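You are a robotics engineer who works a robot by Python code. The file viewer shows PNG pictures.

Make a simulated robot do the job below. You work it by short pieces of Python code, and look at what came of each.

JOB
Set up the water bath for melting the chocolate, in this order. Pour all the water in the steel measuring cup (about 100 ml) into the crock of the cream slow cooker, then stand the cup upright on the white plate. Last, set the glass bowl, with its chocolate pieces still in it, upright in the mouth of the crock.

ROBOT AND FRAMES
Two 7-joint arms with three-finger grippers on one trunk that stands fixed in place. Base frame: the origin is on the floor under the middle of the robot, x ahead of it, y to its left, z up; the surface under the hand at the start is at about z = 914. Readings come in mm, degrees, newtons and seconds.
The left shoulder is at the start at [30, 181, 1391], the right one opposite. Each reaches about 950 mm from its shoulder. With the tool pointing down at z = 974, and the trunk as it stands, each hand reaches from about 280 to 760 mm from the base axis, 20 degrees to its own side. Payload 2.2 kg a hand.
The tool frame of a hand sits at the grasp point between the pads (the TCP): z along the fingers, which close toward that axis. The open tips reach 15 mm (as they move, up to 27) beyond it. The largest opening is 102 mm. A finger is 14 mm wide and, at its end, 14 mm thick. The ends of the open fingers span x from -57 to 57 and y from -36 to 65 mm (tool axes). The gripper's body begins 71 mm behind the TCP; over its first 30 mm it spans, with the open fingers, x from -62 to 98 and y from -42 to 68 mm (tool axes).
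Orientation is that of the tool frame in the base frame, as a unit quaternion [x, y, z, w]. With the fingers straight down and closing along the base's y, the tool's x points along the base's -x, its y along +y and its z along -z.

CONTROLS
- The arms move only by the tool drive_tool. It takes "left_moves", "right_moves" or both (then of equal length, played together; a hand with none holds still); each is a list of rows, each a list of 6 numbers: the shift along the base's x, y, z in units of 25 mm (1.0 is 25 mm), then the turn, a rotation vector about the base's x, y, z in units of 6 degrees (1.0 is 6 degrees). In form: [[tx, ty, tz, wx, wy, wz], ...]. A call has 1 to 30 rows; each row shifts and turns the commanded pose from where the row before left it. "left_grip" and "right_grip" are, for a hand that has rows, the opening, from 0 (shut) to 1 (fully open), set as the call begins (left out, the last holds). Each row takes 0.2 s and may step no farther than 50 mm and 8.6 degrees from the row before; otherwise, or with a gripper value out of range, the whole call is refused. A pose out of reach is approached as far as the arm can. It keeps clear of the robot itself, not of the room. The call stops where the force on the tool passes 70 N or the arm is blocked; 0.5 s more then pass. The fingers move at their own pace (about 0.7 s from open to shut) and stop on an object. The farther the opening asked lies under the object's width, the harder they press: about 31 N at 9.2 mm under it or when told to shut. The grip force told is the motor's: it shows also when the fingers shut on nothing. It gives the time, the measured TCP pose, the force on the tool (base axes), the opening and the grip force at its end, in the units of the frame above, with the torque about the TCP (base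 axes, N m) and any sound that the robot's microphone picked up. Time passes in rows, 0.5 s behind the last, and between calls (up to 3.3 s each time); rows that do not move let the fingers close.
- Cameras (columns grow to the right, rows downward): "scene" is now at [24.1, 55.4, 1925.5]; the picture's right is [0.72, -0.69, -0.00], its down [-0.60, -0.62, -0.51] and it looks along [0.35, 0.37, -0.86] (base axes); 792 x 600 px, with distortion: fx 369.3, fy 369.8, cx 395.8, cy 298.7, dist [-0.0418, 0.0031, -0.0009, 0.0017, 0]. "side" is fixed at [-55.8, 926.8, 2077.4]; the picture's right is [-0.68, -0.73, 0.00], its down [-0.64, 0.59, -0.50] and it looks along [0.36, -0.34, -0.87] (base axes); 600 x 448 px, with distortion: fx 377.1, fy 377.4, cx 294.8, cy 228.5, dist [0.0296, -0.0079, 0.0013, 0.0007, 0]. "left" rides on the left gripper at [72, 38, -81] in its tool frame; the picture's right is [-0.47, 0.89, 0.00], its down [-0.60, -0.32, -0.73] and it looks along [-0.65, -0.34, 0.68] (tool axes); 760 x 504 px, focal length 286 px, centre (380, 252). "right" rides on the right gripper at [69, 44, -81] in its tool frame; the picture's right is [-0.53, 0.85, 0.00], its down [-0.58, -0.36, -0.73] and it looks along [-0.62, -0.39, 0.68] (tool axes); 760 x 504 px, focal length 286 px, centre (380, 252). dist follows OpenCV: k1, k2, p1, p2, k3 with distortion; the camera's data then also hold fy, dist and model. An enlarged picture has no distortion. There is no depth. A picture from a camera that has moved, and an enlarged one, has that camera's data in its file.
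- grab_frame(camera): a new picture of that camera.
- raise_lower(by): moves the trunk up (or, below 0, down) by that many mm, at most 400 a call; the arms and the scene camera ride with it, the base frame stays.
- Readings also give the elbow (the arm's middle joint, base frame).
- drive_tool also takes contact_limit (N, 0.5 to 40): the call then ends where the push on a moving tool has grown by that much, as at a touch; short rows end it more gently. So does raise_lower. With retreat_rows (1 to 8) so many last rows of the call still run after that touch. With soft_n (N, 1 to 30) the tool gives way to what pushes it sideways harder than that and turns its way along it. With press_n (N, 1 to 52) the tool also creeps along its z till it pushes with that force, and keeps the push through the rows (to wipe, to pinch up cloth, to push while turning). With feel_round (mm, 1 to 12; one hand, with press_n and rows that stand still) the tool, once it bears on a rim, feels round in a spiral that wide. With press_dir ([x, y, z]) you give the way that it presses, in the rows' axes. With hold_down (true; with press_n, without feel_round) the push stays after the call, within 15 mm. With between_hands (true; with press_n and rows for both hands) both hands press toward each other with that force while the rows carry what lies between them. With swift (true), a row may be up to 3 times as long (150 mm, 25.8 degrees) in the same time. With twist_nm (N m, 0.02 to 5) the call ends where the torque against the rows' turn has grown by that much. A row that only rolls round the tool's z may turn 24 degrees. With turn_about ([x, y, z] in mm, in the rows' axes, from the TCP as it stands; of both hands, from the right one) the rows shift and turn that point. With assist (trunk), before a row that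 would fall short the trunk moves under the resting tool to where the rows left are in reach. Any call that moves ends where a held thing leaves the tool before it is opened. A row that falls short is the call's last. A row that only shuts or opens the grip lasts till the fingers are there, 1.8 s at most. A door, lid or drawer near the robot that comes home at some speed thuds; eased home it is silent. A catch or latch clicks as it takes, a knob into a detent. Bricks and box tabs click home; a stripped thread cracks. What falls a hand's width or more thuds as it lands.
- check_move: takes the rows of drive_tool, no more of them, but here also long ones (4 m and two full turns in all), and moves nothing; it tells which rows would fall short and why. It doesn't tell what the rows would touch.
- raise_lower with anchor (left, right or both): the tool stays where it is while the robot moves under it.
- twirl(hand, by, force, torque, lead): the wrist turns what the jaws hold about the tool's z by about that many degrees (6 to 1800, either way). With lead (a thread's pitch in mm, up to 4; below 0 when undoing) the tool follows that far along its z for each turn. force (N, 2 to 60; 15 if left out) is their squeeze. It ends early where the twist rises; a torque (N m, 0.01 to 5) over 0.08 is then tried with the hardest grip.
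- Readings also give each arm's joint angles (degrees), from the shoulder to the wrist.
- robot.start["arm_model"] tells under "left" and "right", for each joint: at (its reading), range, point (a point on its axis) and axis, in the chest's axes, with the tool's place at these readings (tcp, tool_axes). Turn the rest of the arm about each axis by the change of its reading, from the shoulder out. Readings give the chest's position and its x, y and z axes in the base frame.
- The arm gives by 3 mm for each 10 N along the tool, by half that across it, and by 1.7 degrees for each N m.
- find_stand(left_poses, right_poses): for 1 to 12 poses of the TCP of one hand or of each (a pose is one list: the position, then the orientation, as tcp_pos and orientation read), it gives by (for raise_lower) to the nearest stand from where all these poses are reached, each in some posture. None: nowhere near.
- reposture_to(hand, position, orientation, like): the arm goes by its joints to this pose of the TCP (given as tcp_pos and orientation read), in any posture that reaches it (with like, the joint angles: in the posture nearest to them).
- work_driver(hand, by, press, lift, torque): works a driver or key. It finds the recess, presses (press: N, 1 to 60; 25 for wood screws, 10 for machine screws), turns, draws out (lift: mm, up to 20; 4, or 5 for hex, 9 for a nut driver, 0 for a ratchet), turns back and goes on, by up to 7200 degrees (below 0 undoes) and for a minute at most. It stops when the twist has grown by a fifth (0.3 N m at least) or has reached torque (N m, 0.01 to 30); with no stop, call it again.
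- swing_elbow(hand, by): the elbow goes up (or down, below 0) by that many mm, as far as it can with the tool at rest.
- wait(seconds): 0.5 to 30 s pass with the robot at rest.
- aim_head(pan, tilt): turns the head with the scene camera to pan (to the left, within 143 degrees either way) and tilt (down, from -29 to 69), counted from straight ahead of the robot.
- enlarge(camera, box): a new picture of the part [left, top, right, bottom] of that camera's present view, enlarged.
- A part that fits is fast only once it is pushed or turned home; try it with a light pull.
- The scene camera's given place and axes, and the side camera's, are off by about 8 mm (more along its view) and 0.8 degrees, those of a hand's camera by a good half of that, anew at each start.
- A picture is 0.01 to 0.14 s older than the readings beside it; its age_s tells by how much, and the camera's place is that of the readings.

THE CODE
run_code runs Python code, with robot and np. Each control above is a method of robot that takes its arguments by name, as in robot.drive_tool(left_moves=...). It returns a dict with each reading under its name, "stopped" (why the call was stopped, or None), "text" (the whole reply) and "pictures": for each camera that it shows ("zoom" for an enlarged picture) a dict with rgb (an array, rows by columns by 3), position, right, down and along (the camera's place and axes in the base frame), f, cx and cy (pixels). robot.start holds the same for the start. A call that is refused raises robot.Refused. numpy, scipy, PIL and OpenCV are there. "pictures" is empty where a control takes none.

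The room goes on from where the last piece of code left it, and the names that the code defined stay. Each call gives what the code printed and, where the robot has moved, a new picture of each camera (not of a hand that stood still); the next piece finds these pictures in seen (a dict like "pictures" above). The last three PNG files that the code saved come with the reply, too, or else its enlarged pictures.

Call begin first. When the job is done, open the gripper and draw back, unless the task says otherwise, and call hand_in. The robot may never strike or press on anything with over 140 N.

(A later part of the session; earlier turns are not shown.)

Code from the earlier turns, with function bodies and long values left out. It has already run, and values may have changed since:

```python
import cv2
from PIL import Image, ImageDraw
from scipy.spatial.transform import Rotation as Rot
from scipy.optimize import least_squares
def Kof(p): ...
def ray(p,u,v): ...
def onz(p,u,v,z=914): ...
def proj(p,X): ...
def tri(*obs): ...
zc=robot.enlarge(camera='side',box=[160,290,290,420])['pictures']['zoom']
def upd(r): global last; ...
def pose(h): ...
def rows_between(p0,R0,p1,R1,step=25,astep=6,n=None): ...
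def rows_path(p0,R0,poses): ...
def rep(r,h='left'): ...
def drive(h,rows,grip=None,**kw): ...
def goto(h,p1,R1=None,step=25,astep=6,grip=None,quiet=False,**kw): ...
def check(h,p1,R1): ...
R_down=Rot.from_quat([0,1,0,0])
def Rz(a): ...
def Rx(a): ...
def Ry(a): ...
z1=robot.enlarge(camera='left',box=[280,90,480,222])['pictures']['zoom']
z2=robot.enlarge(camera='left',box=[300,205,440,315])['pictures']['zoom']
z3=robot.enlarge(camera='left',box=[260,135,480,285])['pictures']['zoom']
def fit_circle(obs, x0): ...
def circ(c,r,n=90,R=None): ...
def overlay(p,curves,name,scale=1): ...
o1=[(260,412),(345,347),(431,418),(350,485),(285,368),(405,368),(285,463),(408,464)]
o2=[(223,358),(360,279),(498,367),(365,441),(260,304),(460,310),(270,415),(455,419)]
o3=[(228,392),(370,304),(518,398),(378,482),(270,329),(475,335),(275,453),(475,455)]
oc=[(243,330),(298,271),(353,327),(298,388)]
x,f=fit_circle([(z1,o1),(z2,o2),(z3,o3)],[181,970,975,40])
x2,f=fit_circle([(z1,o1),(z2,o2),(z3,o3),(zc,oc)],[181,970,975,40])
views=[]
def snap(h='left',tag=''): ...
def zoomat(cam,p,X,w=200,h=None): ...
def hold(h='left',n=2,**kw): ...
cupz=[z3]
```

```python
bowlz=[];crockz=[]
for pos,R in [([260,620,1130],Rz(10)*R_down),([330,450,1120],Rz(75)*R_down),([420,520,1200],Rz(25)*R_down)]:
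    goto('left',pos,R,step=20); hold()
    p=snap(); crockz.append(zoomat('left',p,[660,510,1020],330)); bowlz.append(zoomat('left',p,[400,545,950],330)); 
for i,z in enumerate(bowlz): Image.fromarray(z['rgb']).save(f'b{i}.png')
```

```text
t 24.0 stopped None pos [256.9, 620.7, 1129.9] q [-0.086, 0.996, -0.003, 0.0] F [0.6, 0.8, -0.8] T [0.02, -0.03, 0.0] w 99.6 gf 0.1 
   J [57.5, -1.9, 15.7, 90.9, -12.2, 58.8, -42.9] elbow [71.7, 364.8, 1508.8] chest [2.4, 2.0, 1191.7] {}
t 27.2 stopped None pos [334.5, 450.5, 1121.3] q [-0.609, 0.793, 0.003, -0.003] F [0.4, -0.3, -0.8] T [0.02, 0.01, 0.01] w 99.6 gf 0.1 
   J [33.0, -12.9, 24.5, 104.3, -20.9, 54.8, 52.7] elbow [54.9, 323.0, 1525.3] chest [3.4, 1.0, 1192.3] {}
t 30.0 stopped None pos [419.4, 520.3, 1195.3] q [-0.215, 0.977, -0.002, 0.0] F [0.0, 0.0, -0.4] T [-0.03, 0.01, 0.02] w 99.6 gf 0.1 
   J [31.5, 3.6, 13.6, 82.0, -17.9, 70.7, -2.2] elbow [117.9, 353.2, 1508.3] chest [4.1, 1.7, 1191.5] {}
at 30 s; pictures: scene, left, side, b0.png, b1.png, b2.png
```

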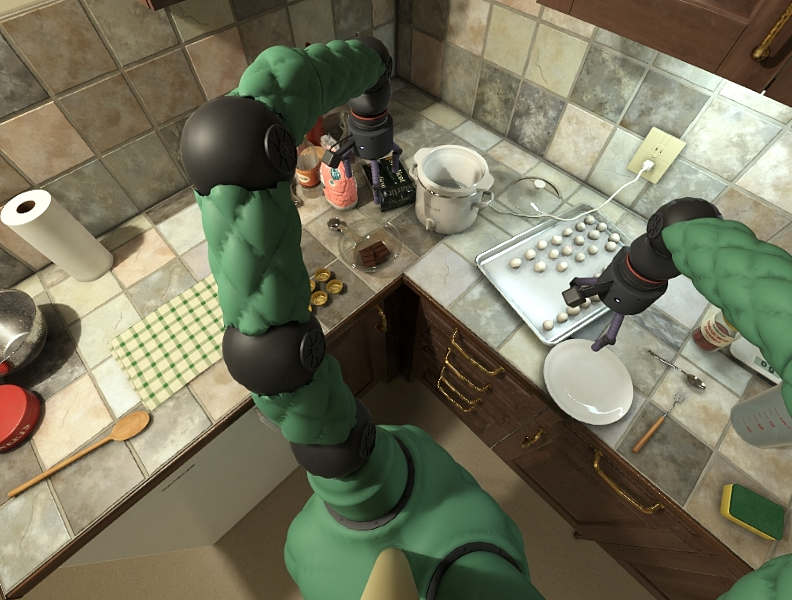

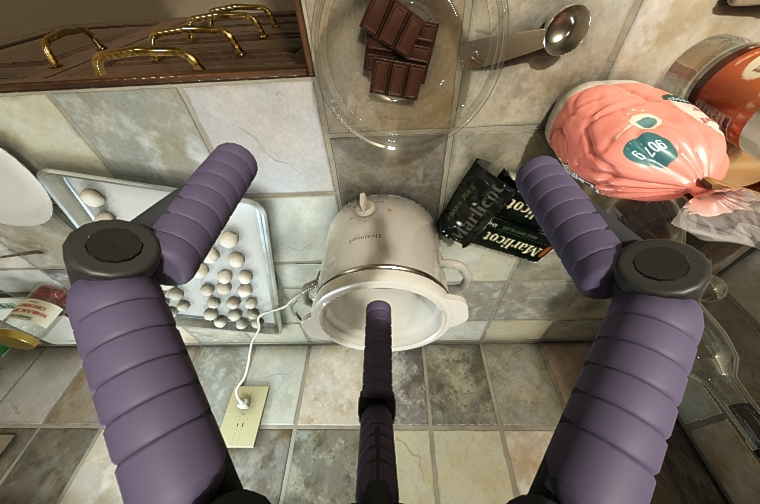

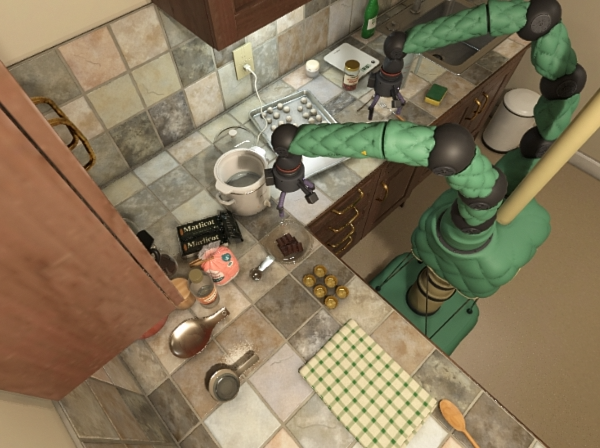

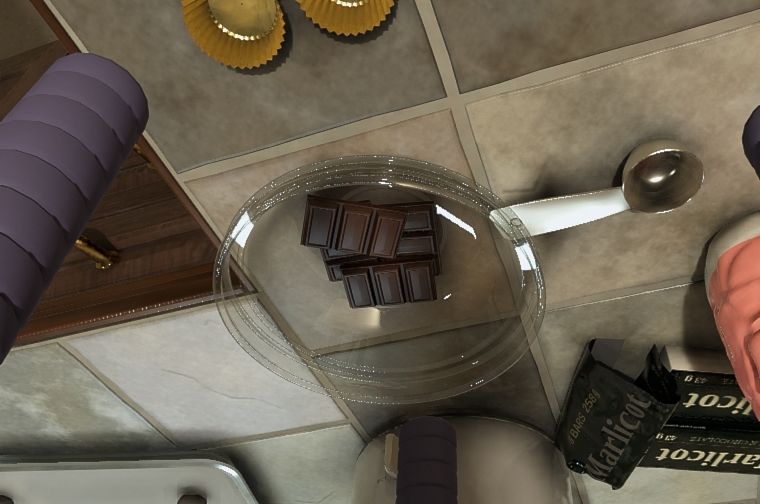

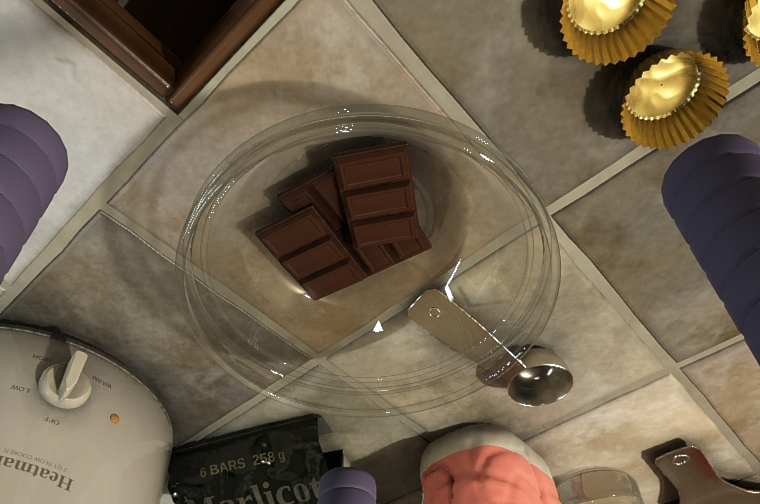

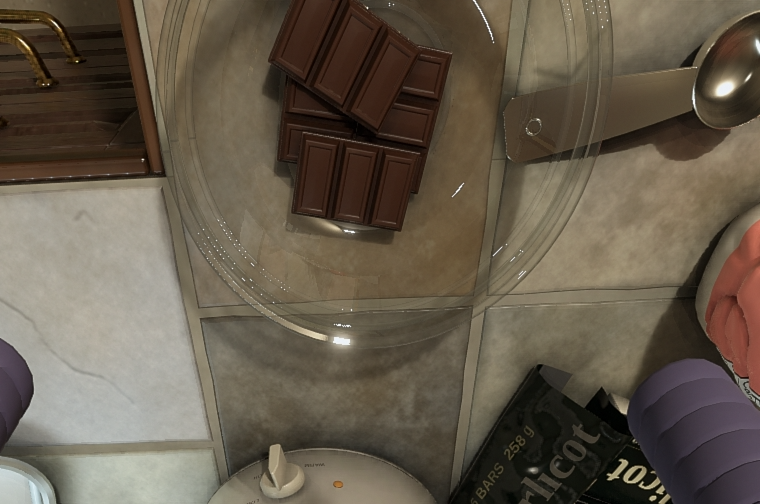

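```python
for pos,R in [([540,420,1230],Rz(70)*R_down),([560,540,1230],Rz(10)*R_down)]:
    goto('left',pos,R,step=20); hold()
    p=snap(); crockz.append(zoomat('left',p,[660,510,1040],330))
for i,z in enumerate(crockz[2:]): Image.fromarray(z['rgb']).save(f'c{i}.png')
allv=views+cupz+bowlz+crockz
sift=cv2.SIFT_create(4000,contrastThreshold=0.015)
feats=[]
for p in allv:
    g=cv2.cvtColor(p['rgb'],cv2.COLOR_RGB2GRAY); feats.append(sift.detectAndCompute(g,None))
bf=cv2.BFMatcher(); M=[]
def dirs(p,uv):
    d=np.c_[(uv[:,0]-p['cx'])/p['f'],(uv[:,1]-p['cy'])/p['f'],np.ones(len(uv))]
    return d/np.linalg.norm(d,axis=1)[:,None]
def Rc(p): return np.array([p['right'],p['down'],p['along']]).T
for i in range(len(allv)):
    for j in range(i+1,len(allv)):
        a,b=allv[i],allv[j]
        if np.linalg.norm(a['position']-b['position'])<30: continue
        ms=[m for m,n in bf.knnMatch(feats[i][1],feats[j][1],k=2) if m.distance<0.7*n.distance]
        if len(ms)<5: continue
        ua=np.array([feats[i][0][m.queryIdx].pt for m in ms]);ub=np.array([feats[j][0][m.trainIdx].pt for m in ms])
        da=dirs(a,ua);db=dirs(b,ub)
        A=da@Rc(a).T;B=db@Rc(b).T
        Xa=a['position']+A*((916-a['position'][2])/A[:,2])[:,None];Xb=b['position']+B*((916-b['position'][2])/B[:,2])[:,None]
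        ok=(np.linalg.norm(Xa-Xb,axis=1)<20)&(A[:,2]<-0.3)&(B[:,2]<-0.3)
        if ok.sum()>=4: M.append((i,j,da[ok],db[ok]))
print(len(M),sum(len(m[2]) for m in M))
```

```text
t 32.9 stopped None pos [540.3, 418.0, 1231.8] q [-0.573, 0.819, 0.001, 0.0] F [-0.3, -0.7, -0.5] T [-0.02, 0.01, 0.0] w 99.6 gf 0.0 
   J [14.2, 16.2, 11.5, 67.3, -19.9, 80.2, 58.3] elbow [198.4, 334.2, 1487.2] chest [4.2, 1.3, 1191.5] {}
t 36.1 stopped None pos [560.9, 541.5, 1230.5] q [-0.088, 0.996, 0.002, 0.001] F [-1.0, 1.0, 0.2] T [0.01, 0.05, -0.01] w 99.6 gf 0.1 
   J [24.9, 33.7, 1.4, 46.4, -18.1, 89.3, -16.2] elbow [247.7, 376.0, 1428.9] chest [4.3, 1.5, 1191.5] {}
65 2597
at 37 s; pictures: scene, left, side, c0.png, c1.png, c2.png
```

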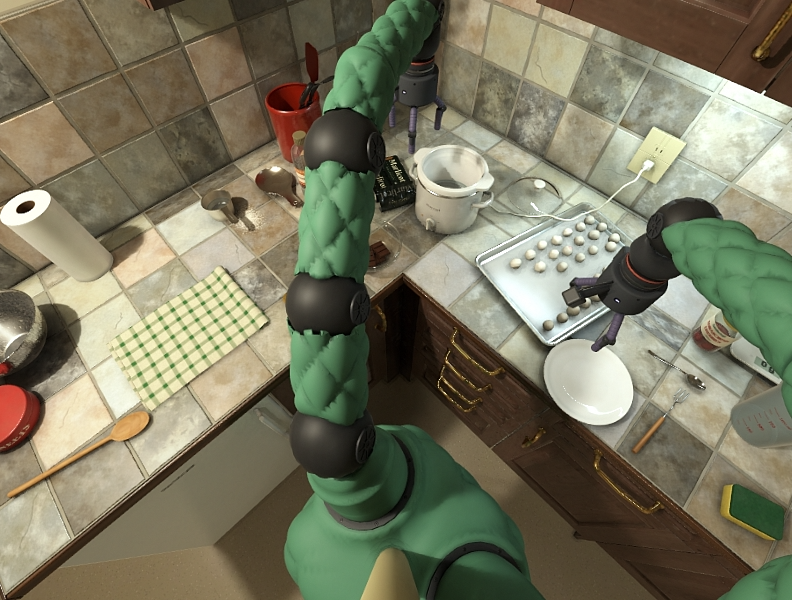

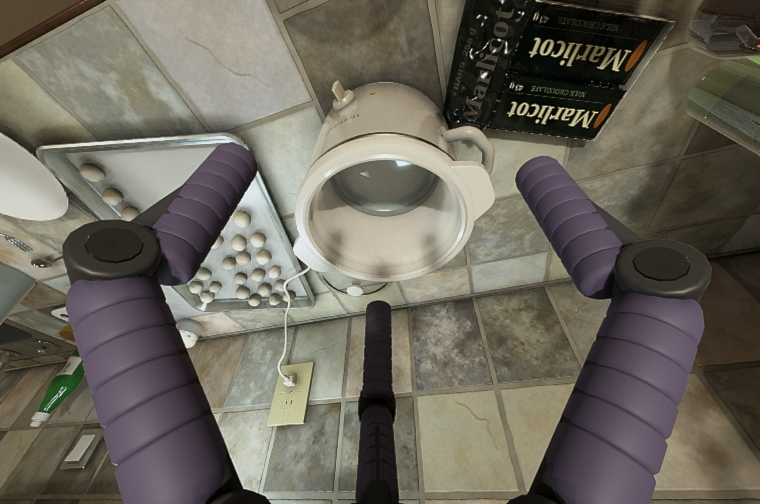

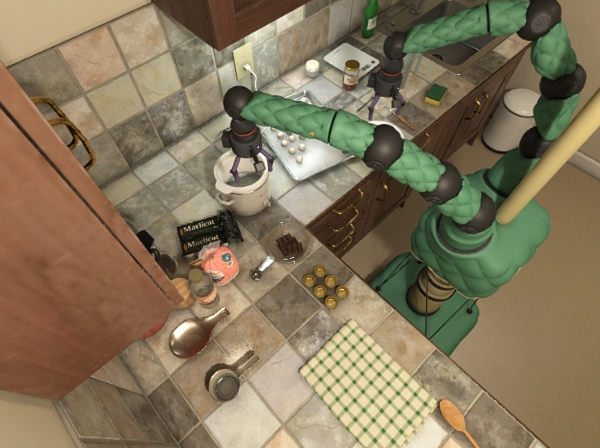

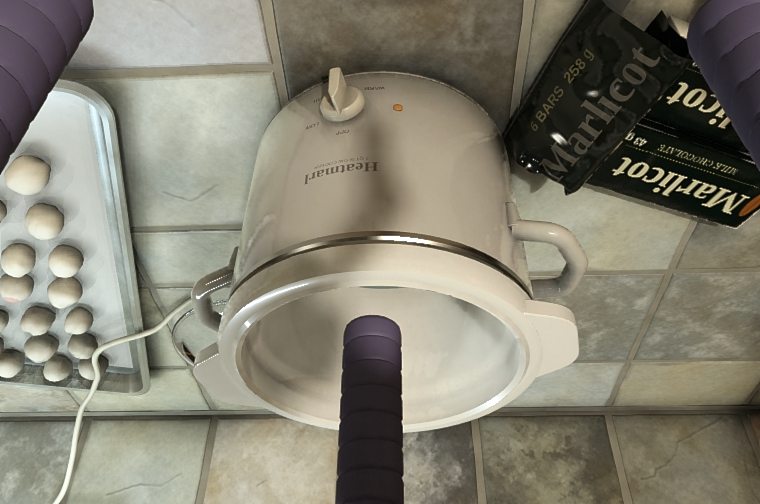

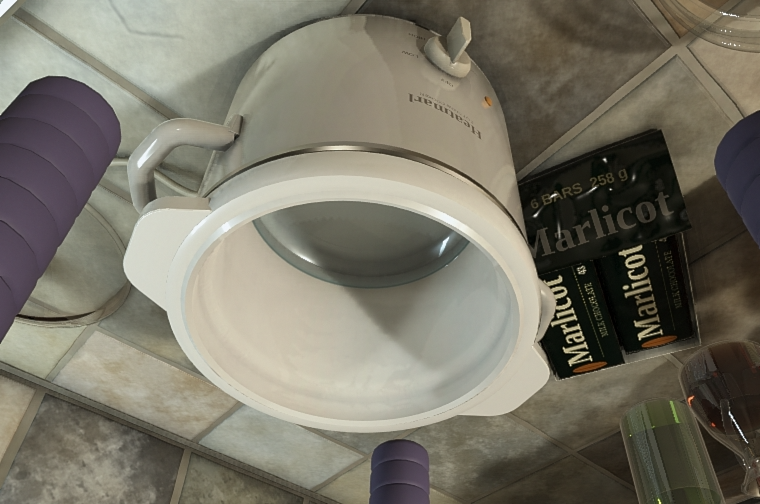

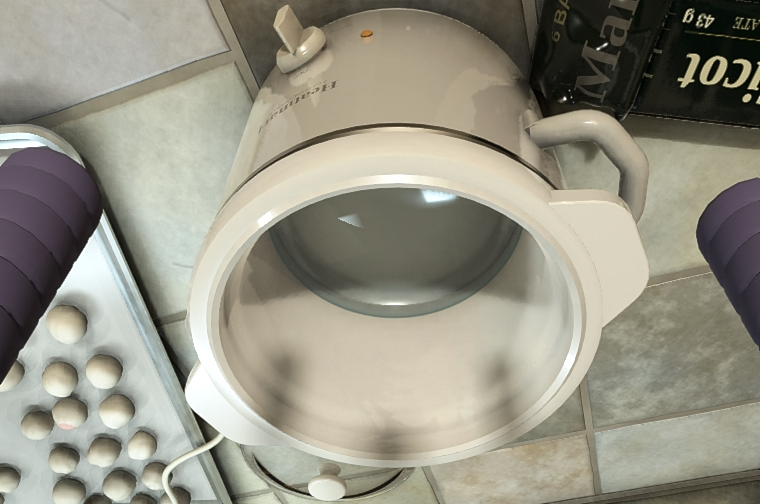

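```python
def campose(p,x):
    R=Rc(p); return p['position']+R@x[:3], R@Rot.from_rotvec(x[3:6],degrees=True).as_matrix()
def resid(x,ret=False):
    out=[];Z=[]
    for i,j,da,db in M:
        oa,Ra=campose(allv[i],x);ob,Rb=campose(allv[j],x)
        A=da@Ra.T;B=db@Rb.T
        n=np.cross(A,B);nn=np.linalg.norm(n,axis=1)
        e=(n@(ob-oa))/nn
        t=np.einsum('ij,ij->i',np.cross(ob-oa,B),n)/nn**2
        X=oa+A*t[:,None]
        w=1/np.sqrt(max(len(e),20)/20)
        out.append(e*w); Z.append(X)
        out.append((X[:,2]-x[6])*0.4*w*np.minimum(nn/0.4,1))
    if ret: return np.vstack(Z)
    return np.r_[np.concatenate(out),x[:3]/4,x[3:6]/0.6]
x0=np.r_[np.zeros(6),914.]
s=least_squares(resid,x0,loss='cauchy',f_scale=0.6); cal=s.x; print(cal, np.median(abs(resid(x0))),np.median(abs(s.fun)))
Z=resid(cal,True); print(np.percentile(Z[:,2],[10,25,50,75,90]))
def C(p):
    q=dict(p); o,R=campose(p,cal); q['position']=o;q['right'],q['down'],q['along']=R.T; return q
o4=[(328,310),(440,246),(553,305),(440,376)]
o5=[(218,275),(310,216),(439,312),(350,371)]
o6=[(310,320),(415,253),(499,295),(385,361)]
x,f=fit_circle([(C(z1),o1),(C(z2),o2),(C(z3),o3),(C(cupz[1]),o4),(C(cupz[2]),o5),(C(cupz[3]),o6)],[181,970,975,40]);print('cup',x,f);cup=x
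print('tip corners',tri((C(z1),311,202),(C(z2),299,86),(C(z3),299,60),(C(cupz[1]),185,171),(C(cupz[3]),310,152)),tri((C(z1),360,201),(C(z2),383,89),(C(z3),399,62),(C(cupz[2]),542,137),(C(cupz[3]),363,138)))
print('grout cross',tri((C(z1),374,261),(C(z2),405,110),(C(z3),422,129),(C(cupz[1]),365,122),(C(cupz[3]),382,138)))
b0=[(213,285),(380,155),(547,295),(385,404),(260,190),(505,200),(270,370),(490,375)]
b1=[(177,258),(365,104),(562,250),(370,415),(230,155),(500,150),(240,370),(500,372)]
b2=[(156,60),(342,348),(612,40),(200,260),(540,270)]
x,f=fit_circle([(C(bowlz[0]),b0),(C(bowlz[1]),b1),(C(bowlz[2]),b2)],[400,545,970,80]);print('bowl',x,f);bowl=x
k3=[(190,310),(350,200),(520,315),(360,418)]
k4=[(219,315),(395,187),(574,320),(390,449)]
k2=[(248,350),(385,286),(520,350)]
x,f=fit_circle([(C(crockz[2]),k2),(C(crockz[3]),k3),(C(crockz[4]),k4)],[660,510,1070,70]);print('crock in',x,f);crock=x
overlay(C(cupz[1]),[circ(cup[:3],cup[3]),circ([cup[0],cup[1],cal[6]],28)],'o1.png')
overlay(C(bowlz[1]),[circ(bowl[:3],bowl[3]),circ([bowl[0],bowl[1],cal[6]],30)],'o2.png')
overlay(C(crockz[3]),[circ(crock[:3],crock[3]),circ(crock[:3],crock[3]+12)],'o3.png')
```

```text
[ -1.608 -18.289  18.391  -0.268  -0.584  -0.114 894.897] 0.9650713669356421 0.15001211258734654
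[893.045 893.894 894.798 895.741 904.466]
cup [201.139 968.758 952.712  42.52 ] [-1.   0.8  1.8 -1.  -1.1  1.7 -1.7  0.4  0.7  0.4 -0.1 -1.4  0.1 -0.8 -1.9 -2.   1.  -0.1 -0.2  1.4  0.1 -1.2  0.2 -0.9 -0.4 -1.3  1.7 -0.1  1.5
  0.9 -0.5  0.8  0.5 -0.6  0.6  1.8]
tip corners (array([207.501, 856.268, 947.242]), [0.8, 0.3, 1.0, 1.3, 0.3]) (array([186.82 , 857.514, 947.854]), [1.4, 0.4, 0.8, 0.9, 0.6])
grout cross (array([184.593, 916.176, 892.527]), [1.5, 1.0, 0.4, 0.8, 0.2])
bowl [408.999 538.209 954.773  87.122] [-1.5  4.3 -2.1  4.6  0.8  2.6  2.5 -1.8 -2.8  1.3 -2.1  1.4 -0.6 -1.9 -4.9 -0.8 -1.8  1.2 -2.5  1.6  2.5]
crock in [ 677.563  505.075 1064.204   78.163] [-0.8 -2.2 -0.9  3.8 -0.   1.8 -0.6 -0.1  0.3  1.5 -2.9]
at 37 s; pictures: o1.png, o2.png, o3.png
```

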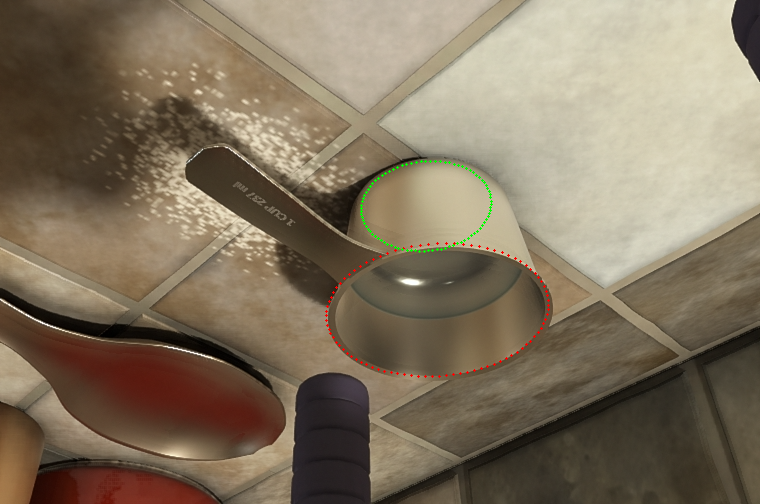

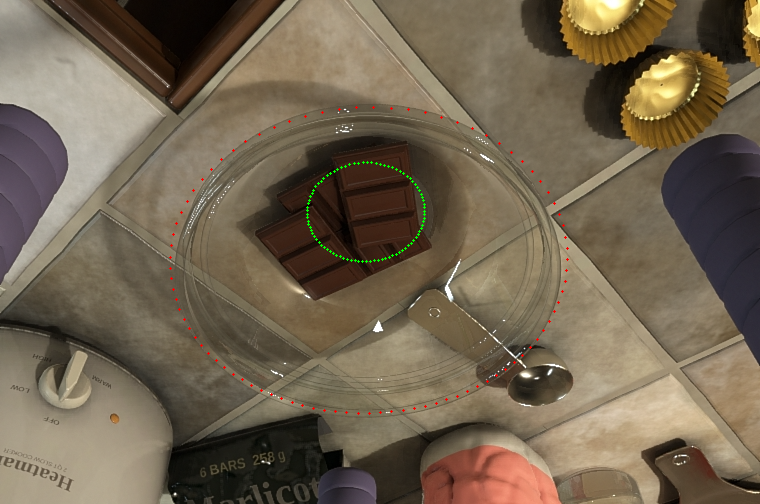

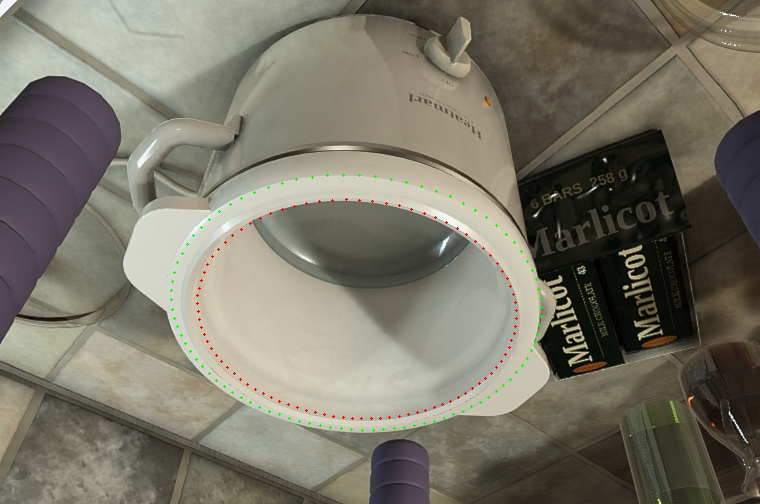

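```python
s=least_squares(lambda y:resid(np.r_[y,914.]),np.zeros(6),loss='cauchy',f_scale=0.6); cal=np.r_[s.x,914.]; print(cal,np.median(abs(s.fun)))
Z=resid(cal,True); print(np.percentile(Z[:,2],[10,25,50,75,90]))
x,f=fit_circle([(C(z1),o1),(C(z2),o2),(C(z3),o3),(C(cupz[1]),o4),(C(cupz[2]),o5),(C(cupz[3]),o6)],[181,970,975,40]);print('cup',x,f);cup=x
print('tip corners',tri((C(z1),311,202),(C(z2),299,86),(C(z3),299,60),(C(cupz[1]),185,171),(C(cupz[3]),310,152)),tri((C(z1),360,201),(C(z2),383,89),(C(z3),399,62),(C(cupz[2]),542,137),(C(cupz[3]),363,138)))
print('grout cross',tri((C(z1),374,261),(C(z2),405,110),(C(z3),422,129),(C(cupz[1]),365,122),(C(cupz[3]),382,138)))
print('handle root',tri((C(z2),314,279),(C(z3),322,306),(C(cupz[1]),341,286),(C(cupz[3]),356,267)),tri((C(z2),397,280),(C(z3),412,305),(C(cupz[1]),387,253),(C(cupz[3]),410,251)))
b0=[(213,285),(380,155),(547,295),(385,404)]
b1=[(177,258),(365,104),(562,250),(370,415)]
b2=[(156,60),(342,348),(612,40)]
x,f=fit_circle([(C(bowlz[0]),b0),(C(bowlz[1]),b1),(C(bowlz[2]),b2)],[400,545,970,80]);print('bowl',x,f);bowl=x
x,f=fit_circle([(C(crockz[2]),k2),(C(crockz[3]),k3),(C(crockz[4]),k4)],[660,510,1070,70]);print('crock in',x,f);crock=x
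def crop_overlay(items,name,cols=2):
    ims=[]
    for p,curves in items:
        overlay(p,curves,'_t.png'); ims.append(Image.open('_t.png').copy())
    W,H=ims[0].size; n=len(ims); rws=(n+cols-1)//cols
    out=Image.new('RGB',(W*cols,H*rws))
    for i,im in enumerate(ims): out.paste(im,((i%cols)*W,(i//cols)*H))
    import os; os.remove('_t.png'); out.save(name)
crop_overlay([(C(p),[circ(cup[:3],cup[3]),circ([cup[0],cup[1],914],28)]) for p in [z2,cupz[0],cupz[1],cupz[2]]],'o1.png')
crop_overlay([(C(p),[circ(bowl[:3],bowl[3]),circ([bowl[0],bowl[1],914],30)]) for p in bowlz],'o2.png')
crop_overlay([(C(p),[circ(crock[:3],crock[3]),circ(crock[:3],crock[3]+12)]) for p in crockz[1:]],'o3.png')
```

```text
[ -0.967  -3.587   6.759  -0.119  -0.565  -0.232 914.   ] 0.20865196239211603
[912.197 913.286 914.109 915.615 923.242]
cup [200.374 968.472 971.368  42.337] [-0.9  0.6  1.8 -0.7 -1.2  1.5 -1.4  0.5  0.6  0.1  0.1 -1.3 -0.2 -0.8 -1.9 -1.8  1.2  0.6 -0.2  0.6  0.7 -0.7 -0.2 -1.5 -0.7 -2.1  1.8  0.5  1.3
  0.6 -0.2  1.1  0.7 -0.7  0.4  1.6]
tip corners (array([206.996, 856.474, 966.089]), [0.7, 0.4, 0.7, 0.7, 0.4]) (array([186.273, 857.04 , 967.358]), [1.2, 0.7, 0.4, 0.8, 0.8])
grout cross (array([184.086, 916.042, 911.349]), [1.5, 0.8, 0.5, 1.3, 0.3])
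handle root (array([211.209, 928.256, 970.31 ]), [1.0, 1.0, 1.5, 0.4]) (array([187.228, 928.803, 970.116]), [0.5, 0.8, 0.9, 0.1])
bowl [409.651 538.775 973.926  86.745] [-1.6  4.8 -1.9  3.5 -3.2  1.8 -1.3  0.5 -1.3  1.2 -2.4]
crock in [ 677.666  505.817 1082.825   77.903] [-1.  -2.  -0.6  3.7  0.1  2.2 -1.   0.  -0.3  1.4 -2.4]
at 37 s; pictures: o1.png, o2.png, o3.png
```

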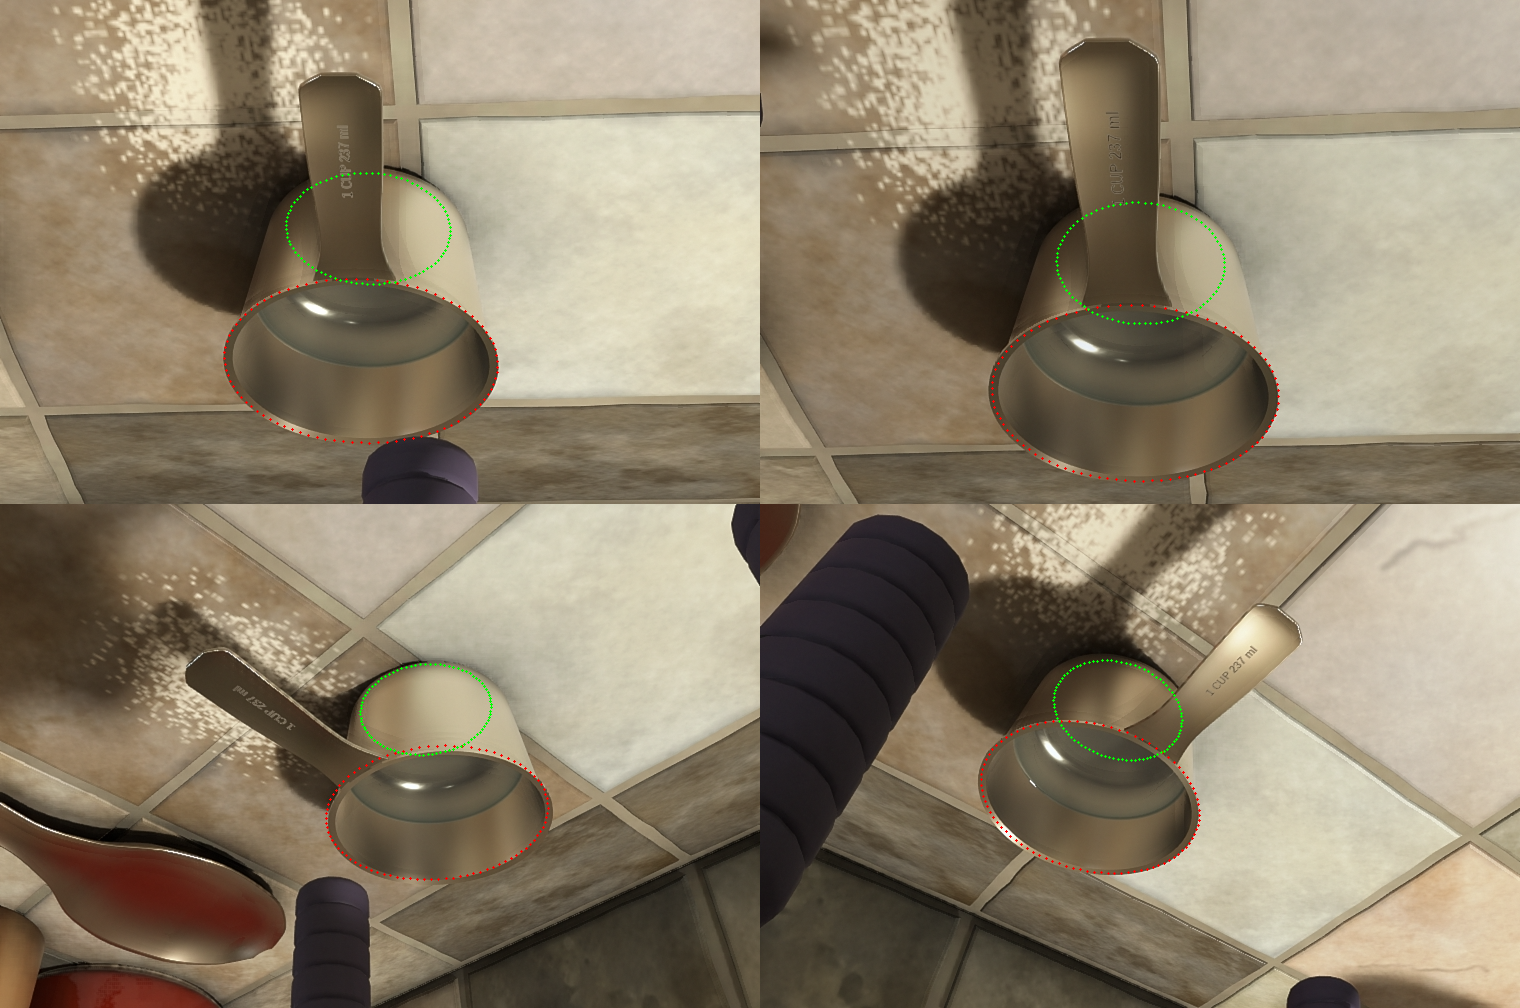

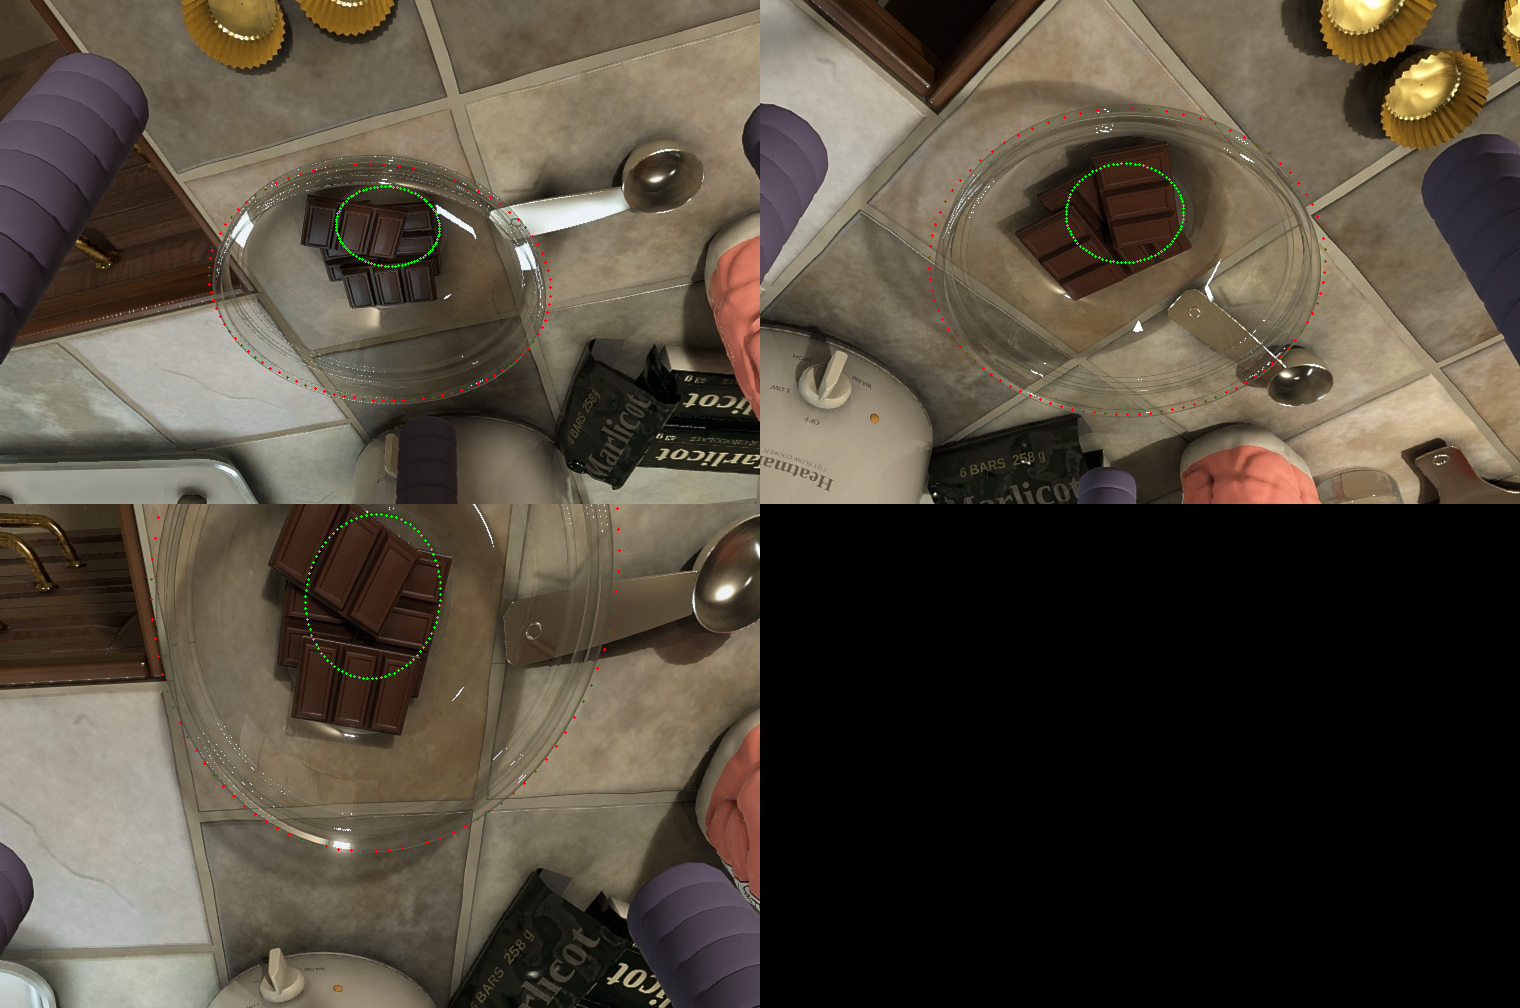

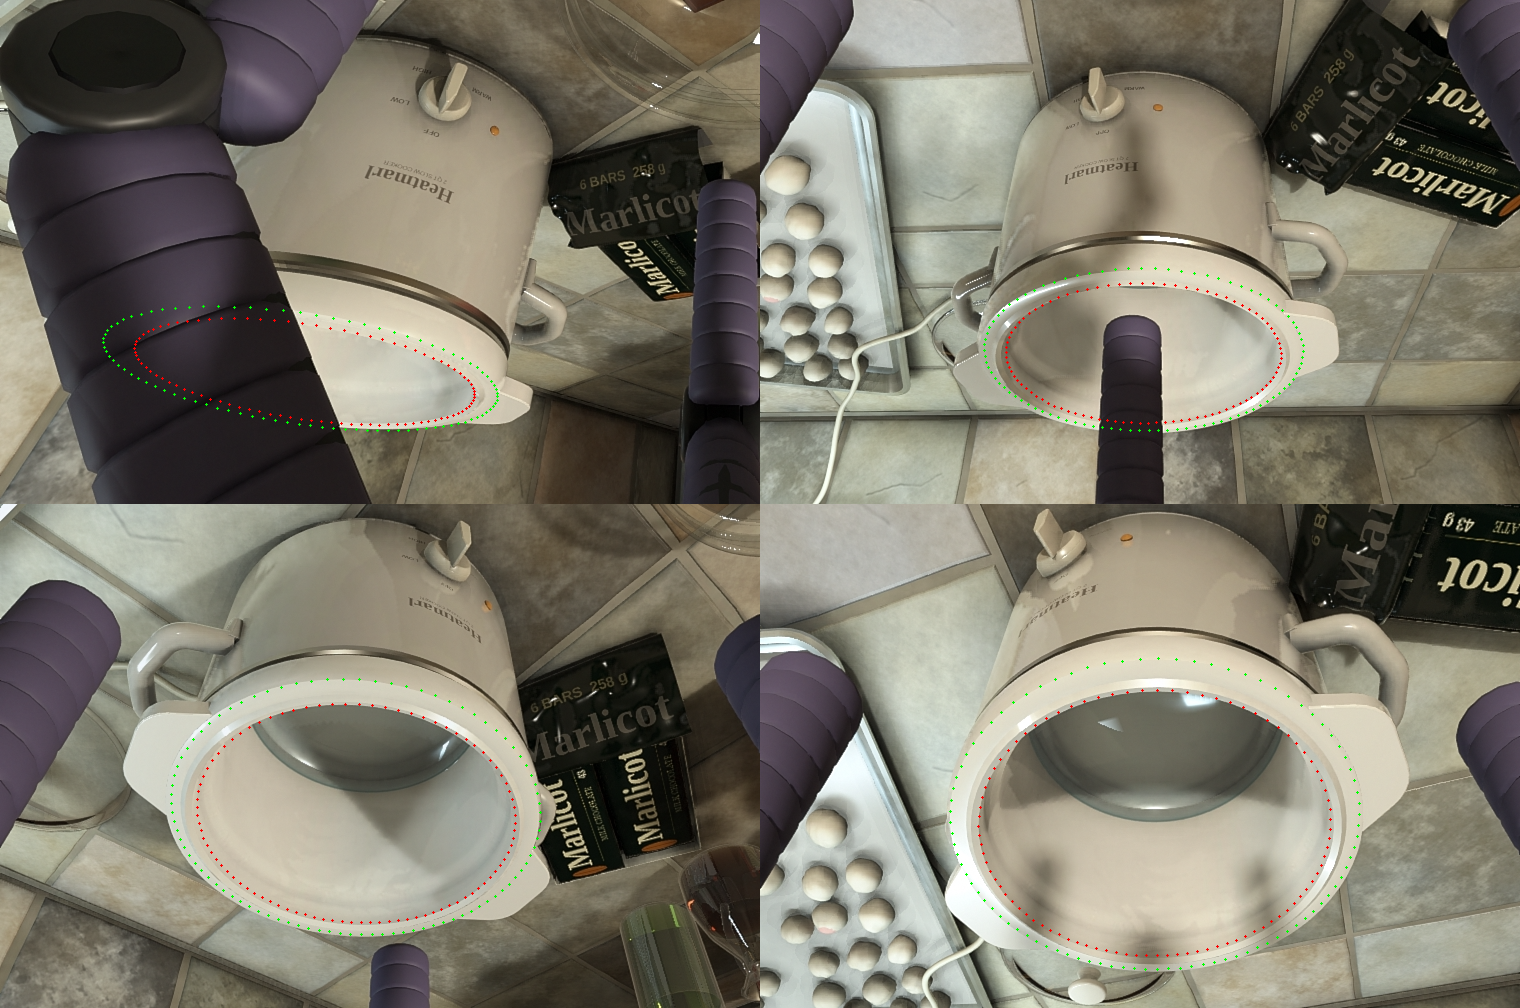

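```python
goto('left',[450,450,1230],Rx(0)*Rz(40)*R_down,step=20)
r=upd(robot.aim_head(pan=43,tilt=45))
ims=[];ims2=[];fz=[]
for g in (1.0,0.45,0.2,0.0):
    r=drive('left',[[0]*6]*4,grip=g); print(g,r['left_gripper_width'],r['left_gripper_force'])
    ps=robot.grab_frame(camera='scene')['pictures']['scene']
    z=zoomat('scene',ps,pose('left')[0]+[0,0,45],132,100); ims.append(z['rgb']); 
    pl=robot.grab_frame(camera='left')['pictures']['left']; ims2.append(pl['rgb']); fz.append((g,z,pl,pose('left')))
def grid(ims,name,cols=2,scale=1):
    H,W=ims[0].shape[:2]; rws=(len(ims)+cols-1)//cols
    out=Image.new('RGB',(W*cols,H*rws))
    for i,im in enumerate(ims): out.paste(Image.fromarray(im),((i%cols)*W,(i//cols)*H))
    if scale!=1: out=out.resize((int(out.width*scale),int(out.height*scale)),Image.LANCZOS)
    out.save(name)
grid(ims,'g1.png');grid(ims2,'g2.png')
```

```text
t 38.8 stopped None pos [447.7, 450.1, 1228.8] q [-0.343, 0.94, 0.0, -0.002] F [-0.6, -0.6, -1.3] T [0.0, -0.01, -0.01] w 99.6 gf 0.0 
   J [21.0, 2.1, 14.3, 82.1, -19.4, 75.0, 23.0] elbow [121.1, 338.1, 1516.8] chest [4.1, 1.4, 1191.5] {}
1.0 99.6 0.0
0.45 43.7 0.0
0.2 18.3 0.0
0.0 0.0 30.5
at 45 s; pictures: scene, left, side, g1.png, g2.png
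```

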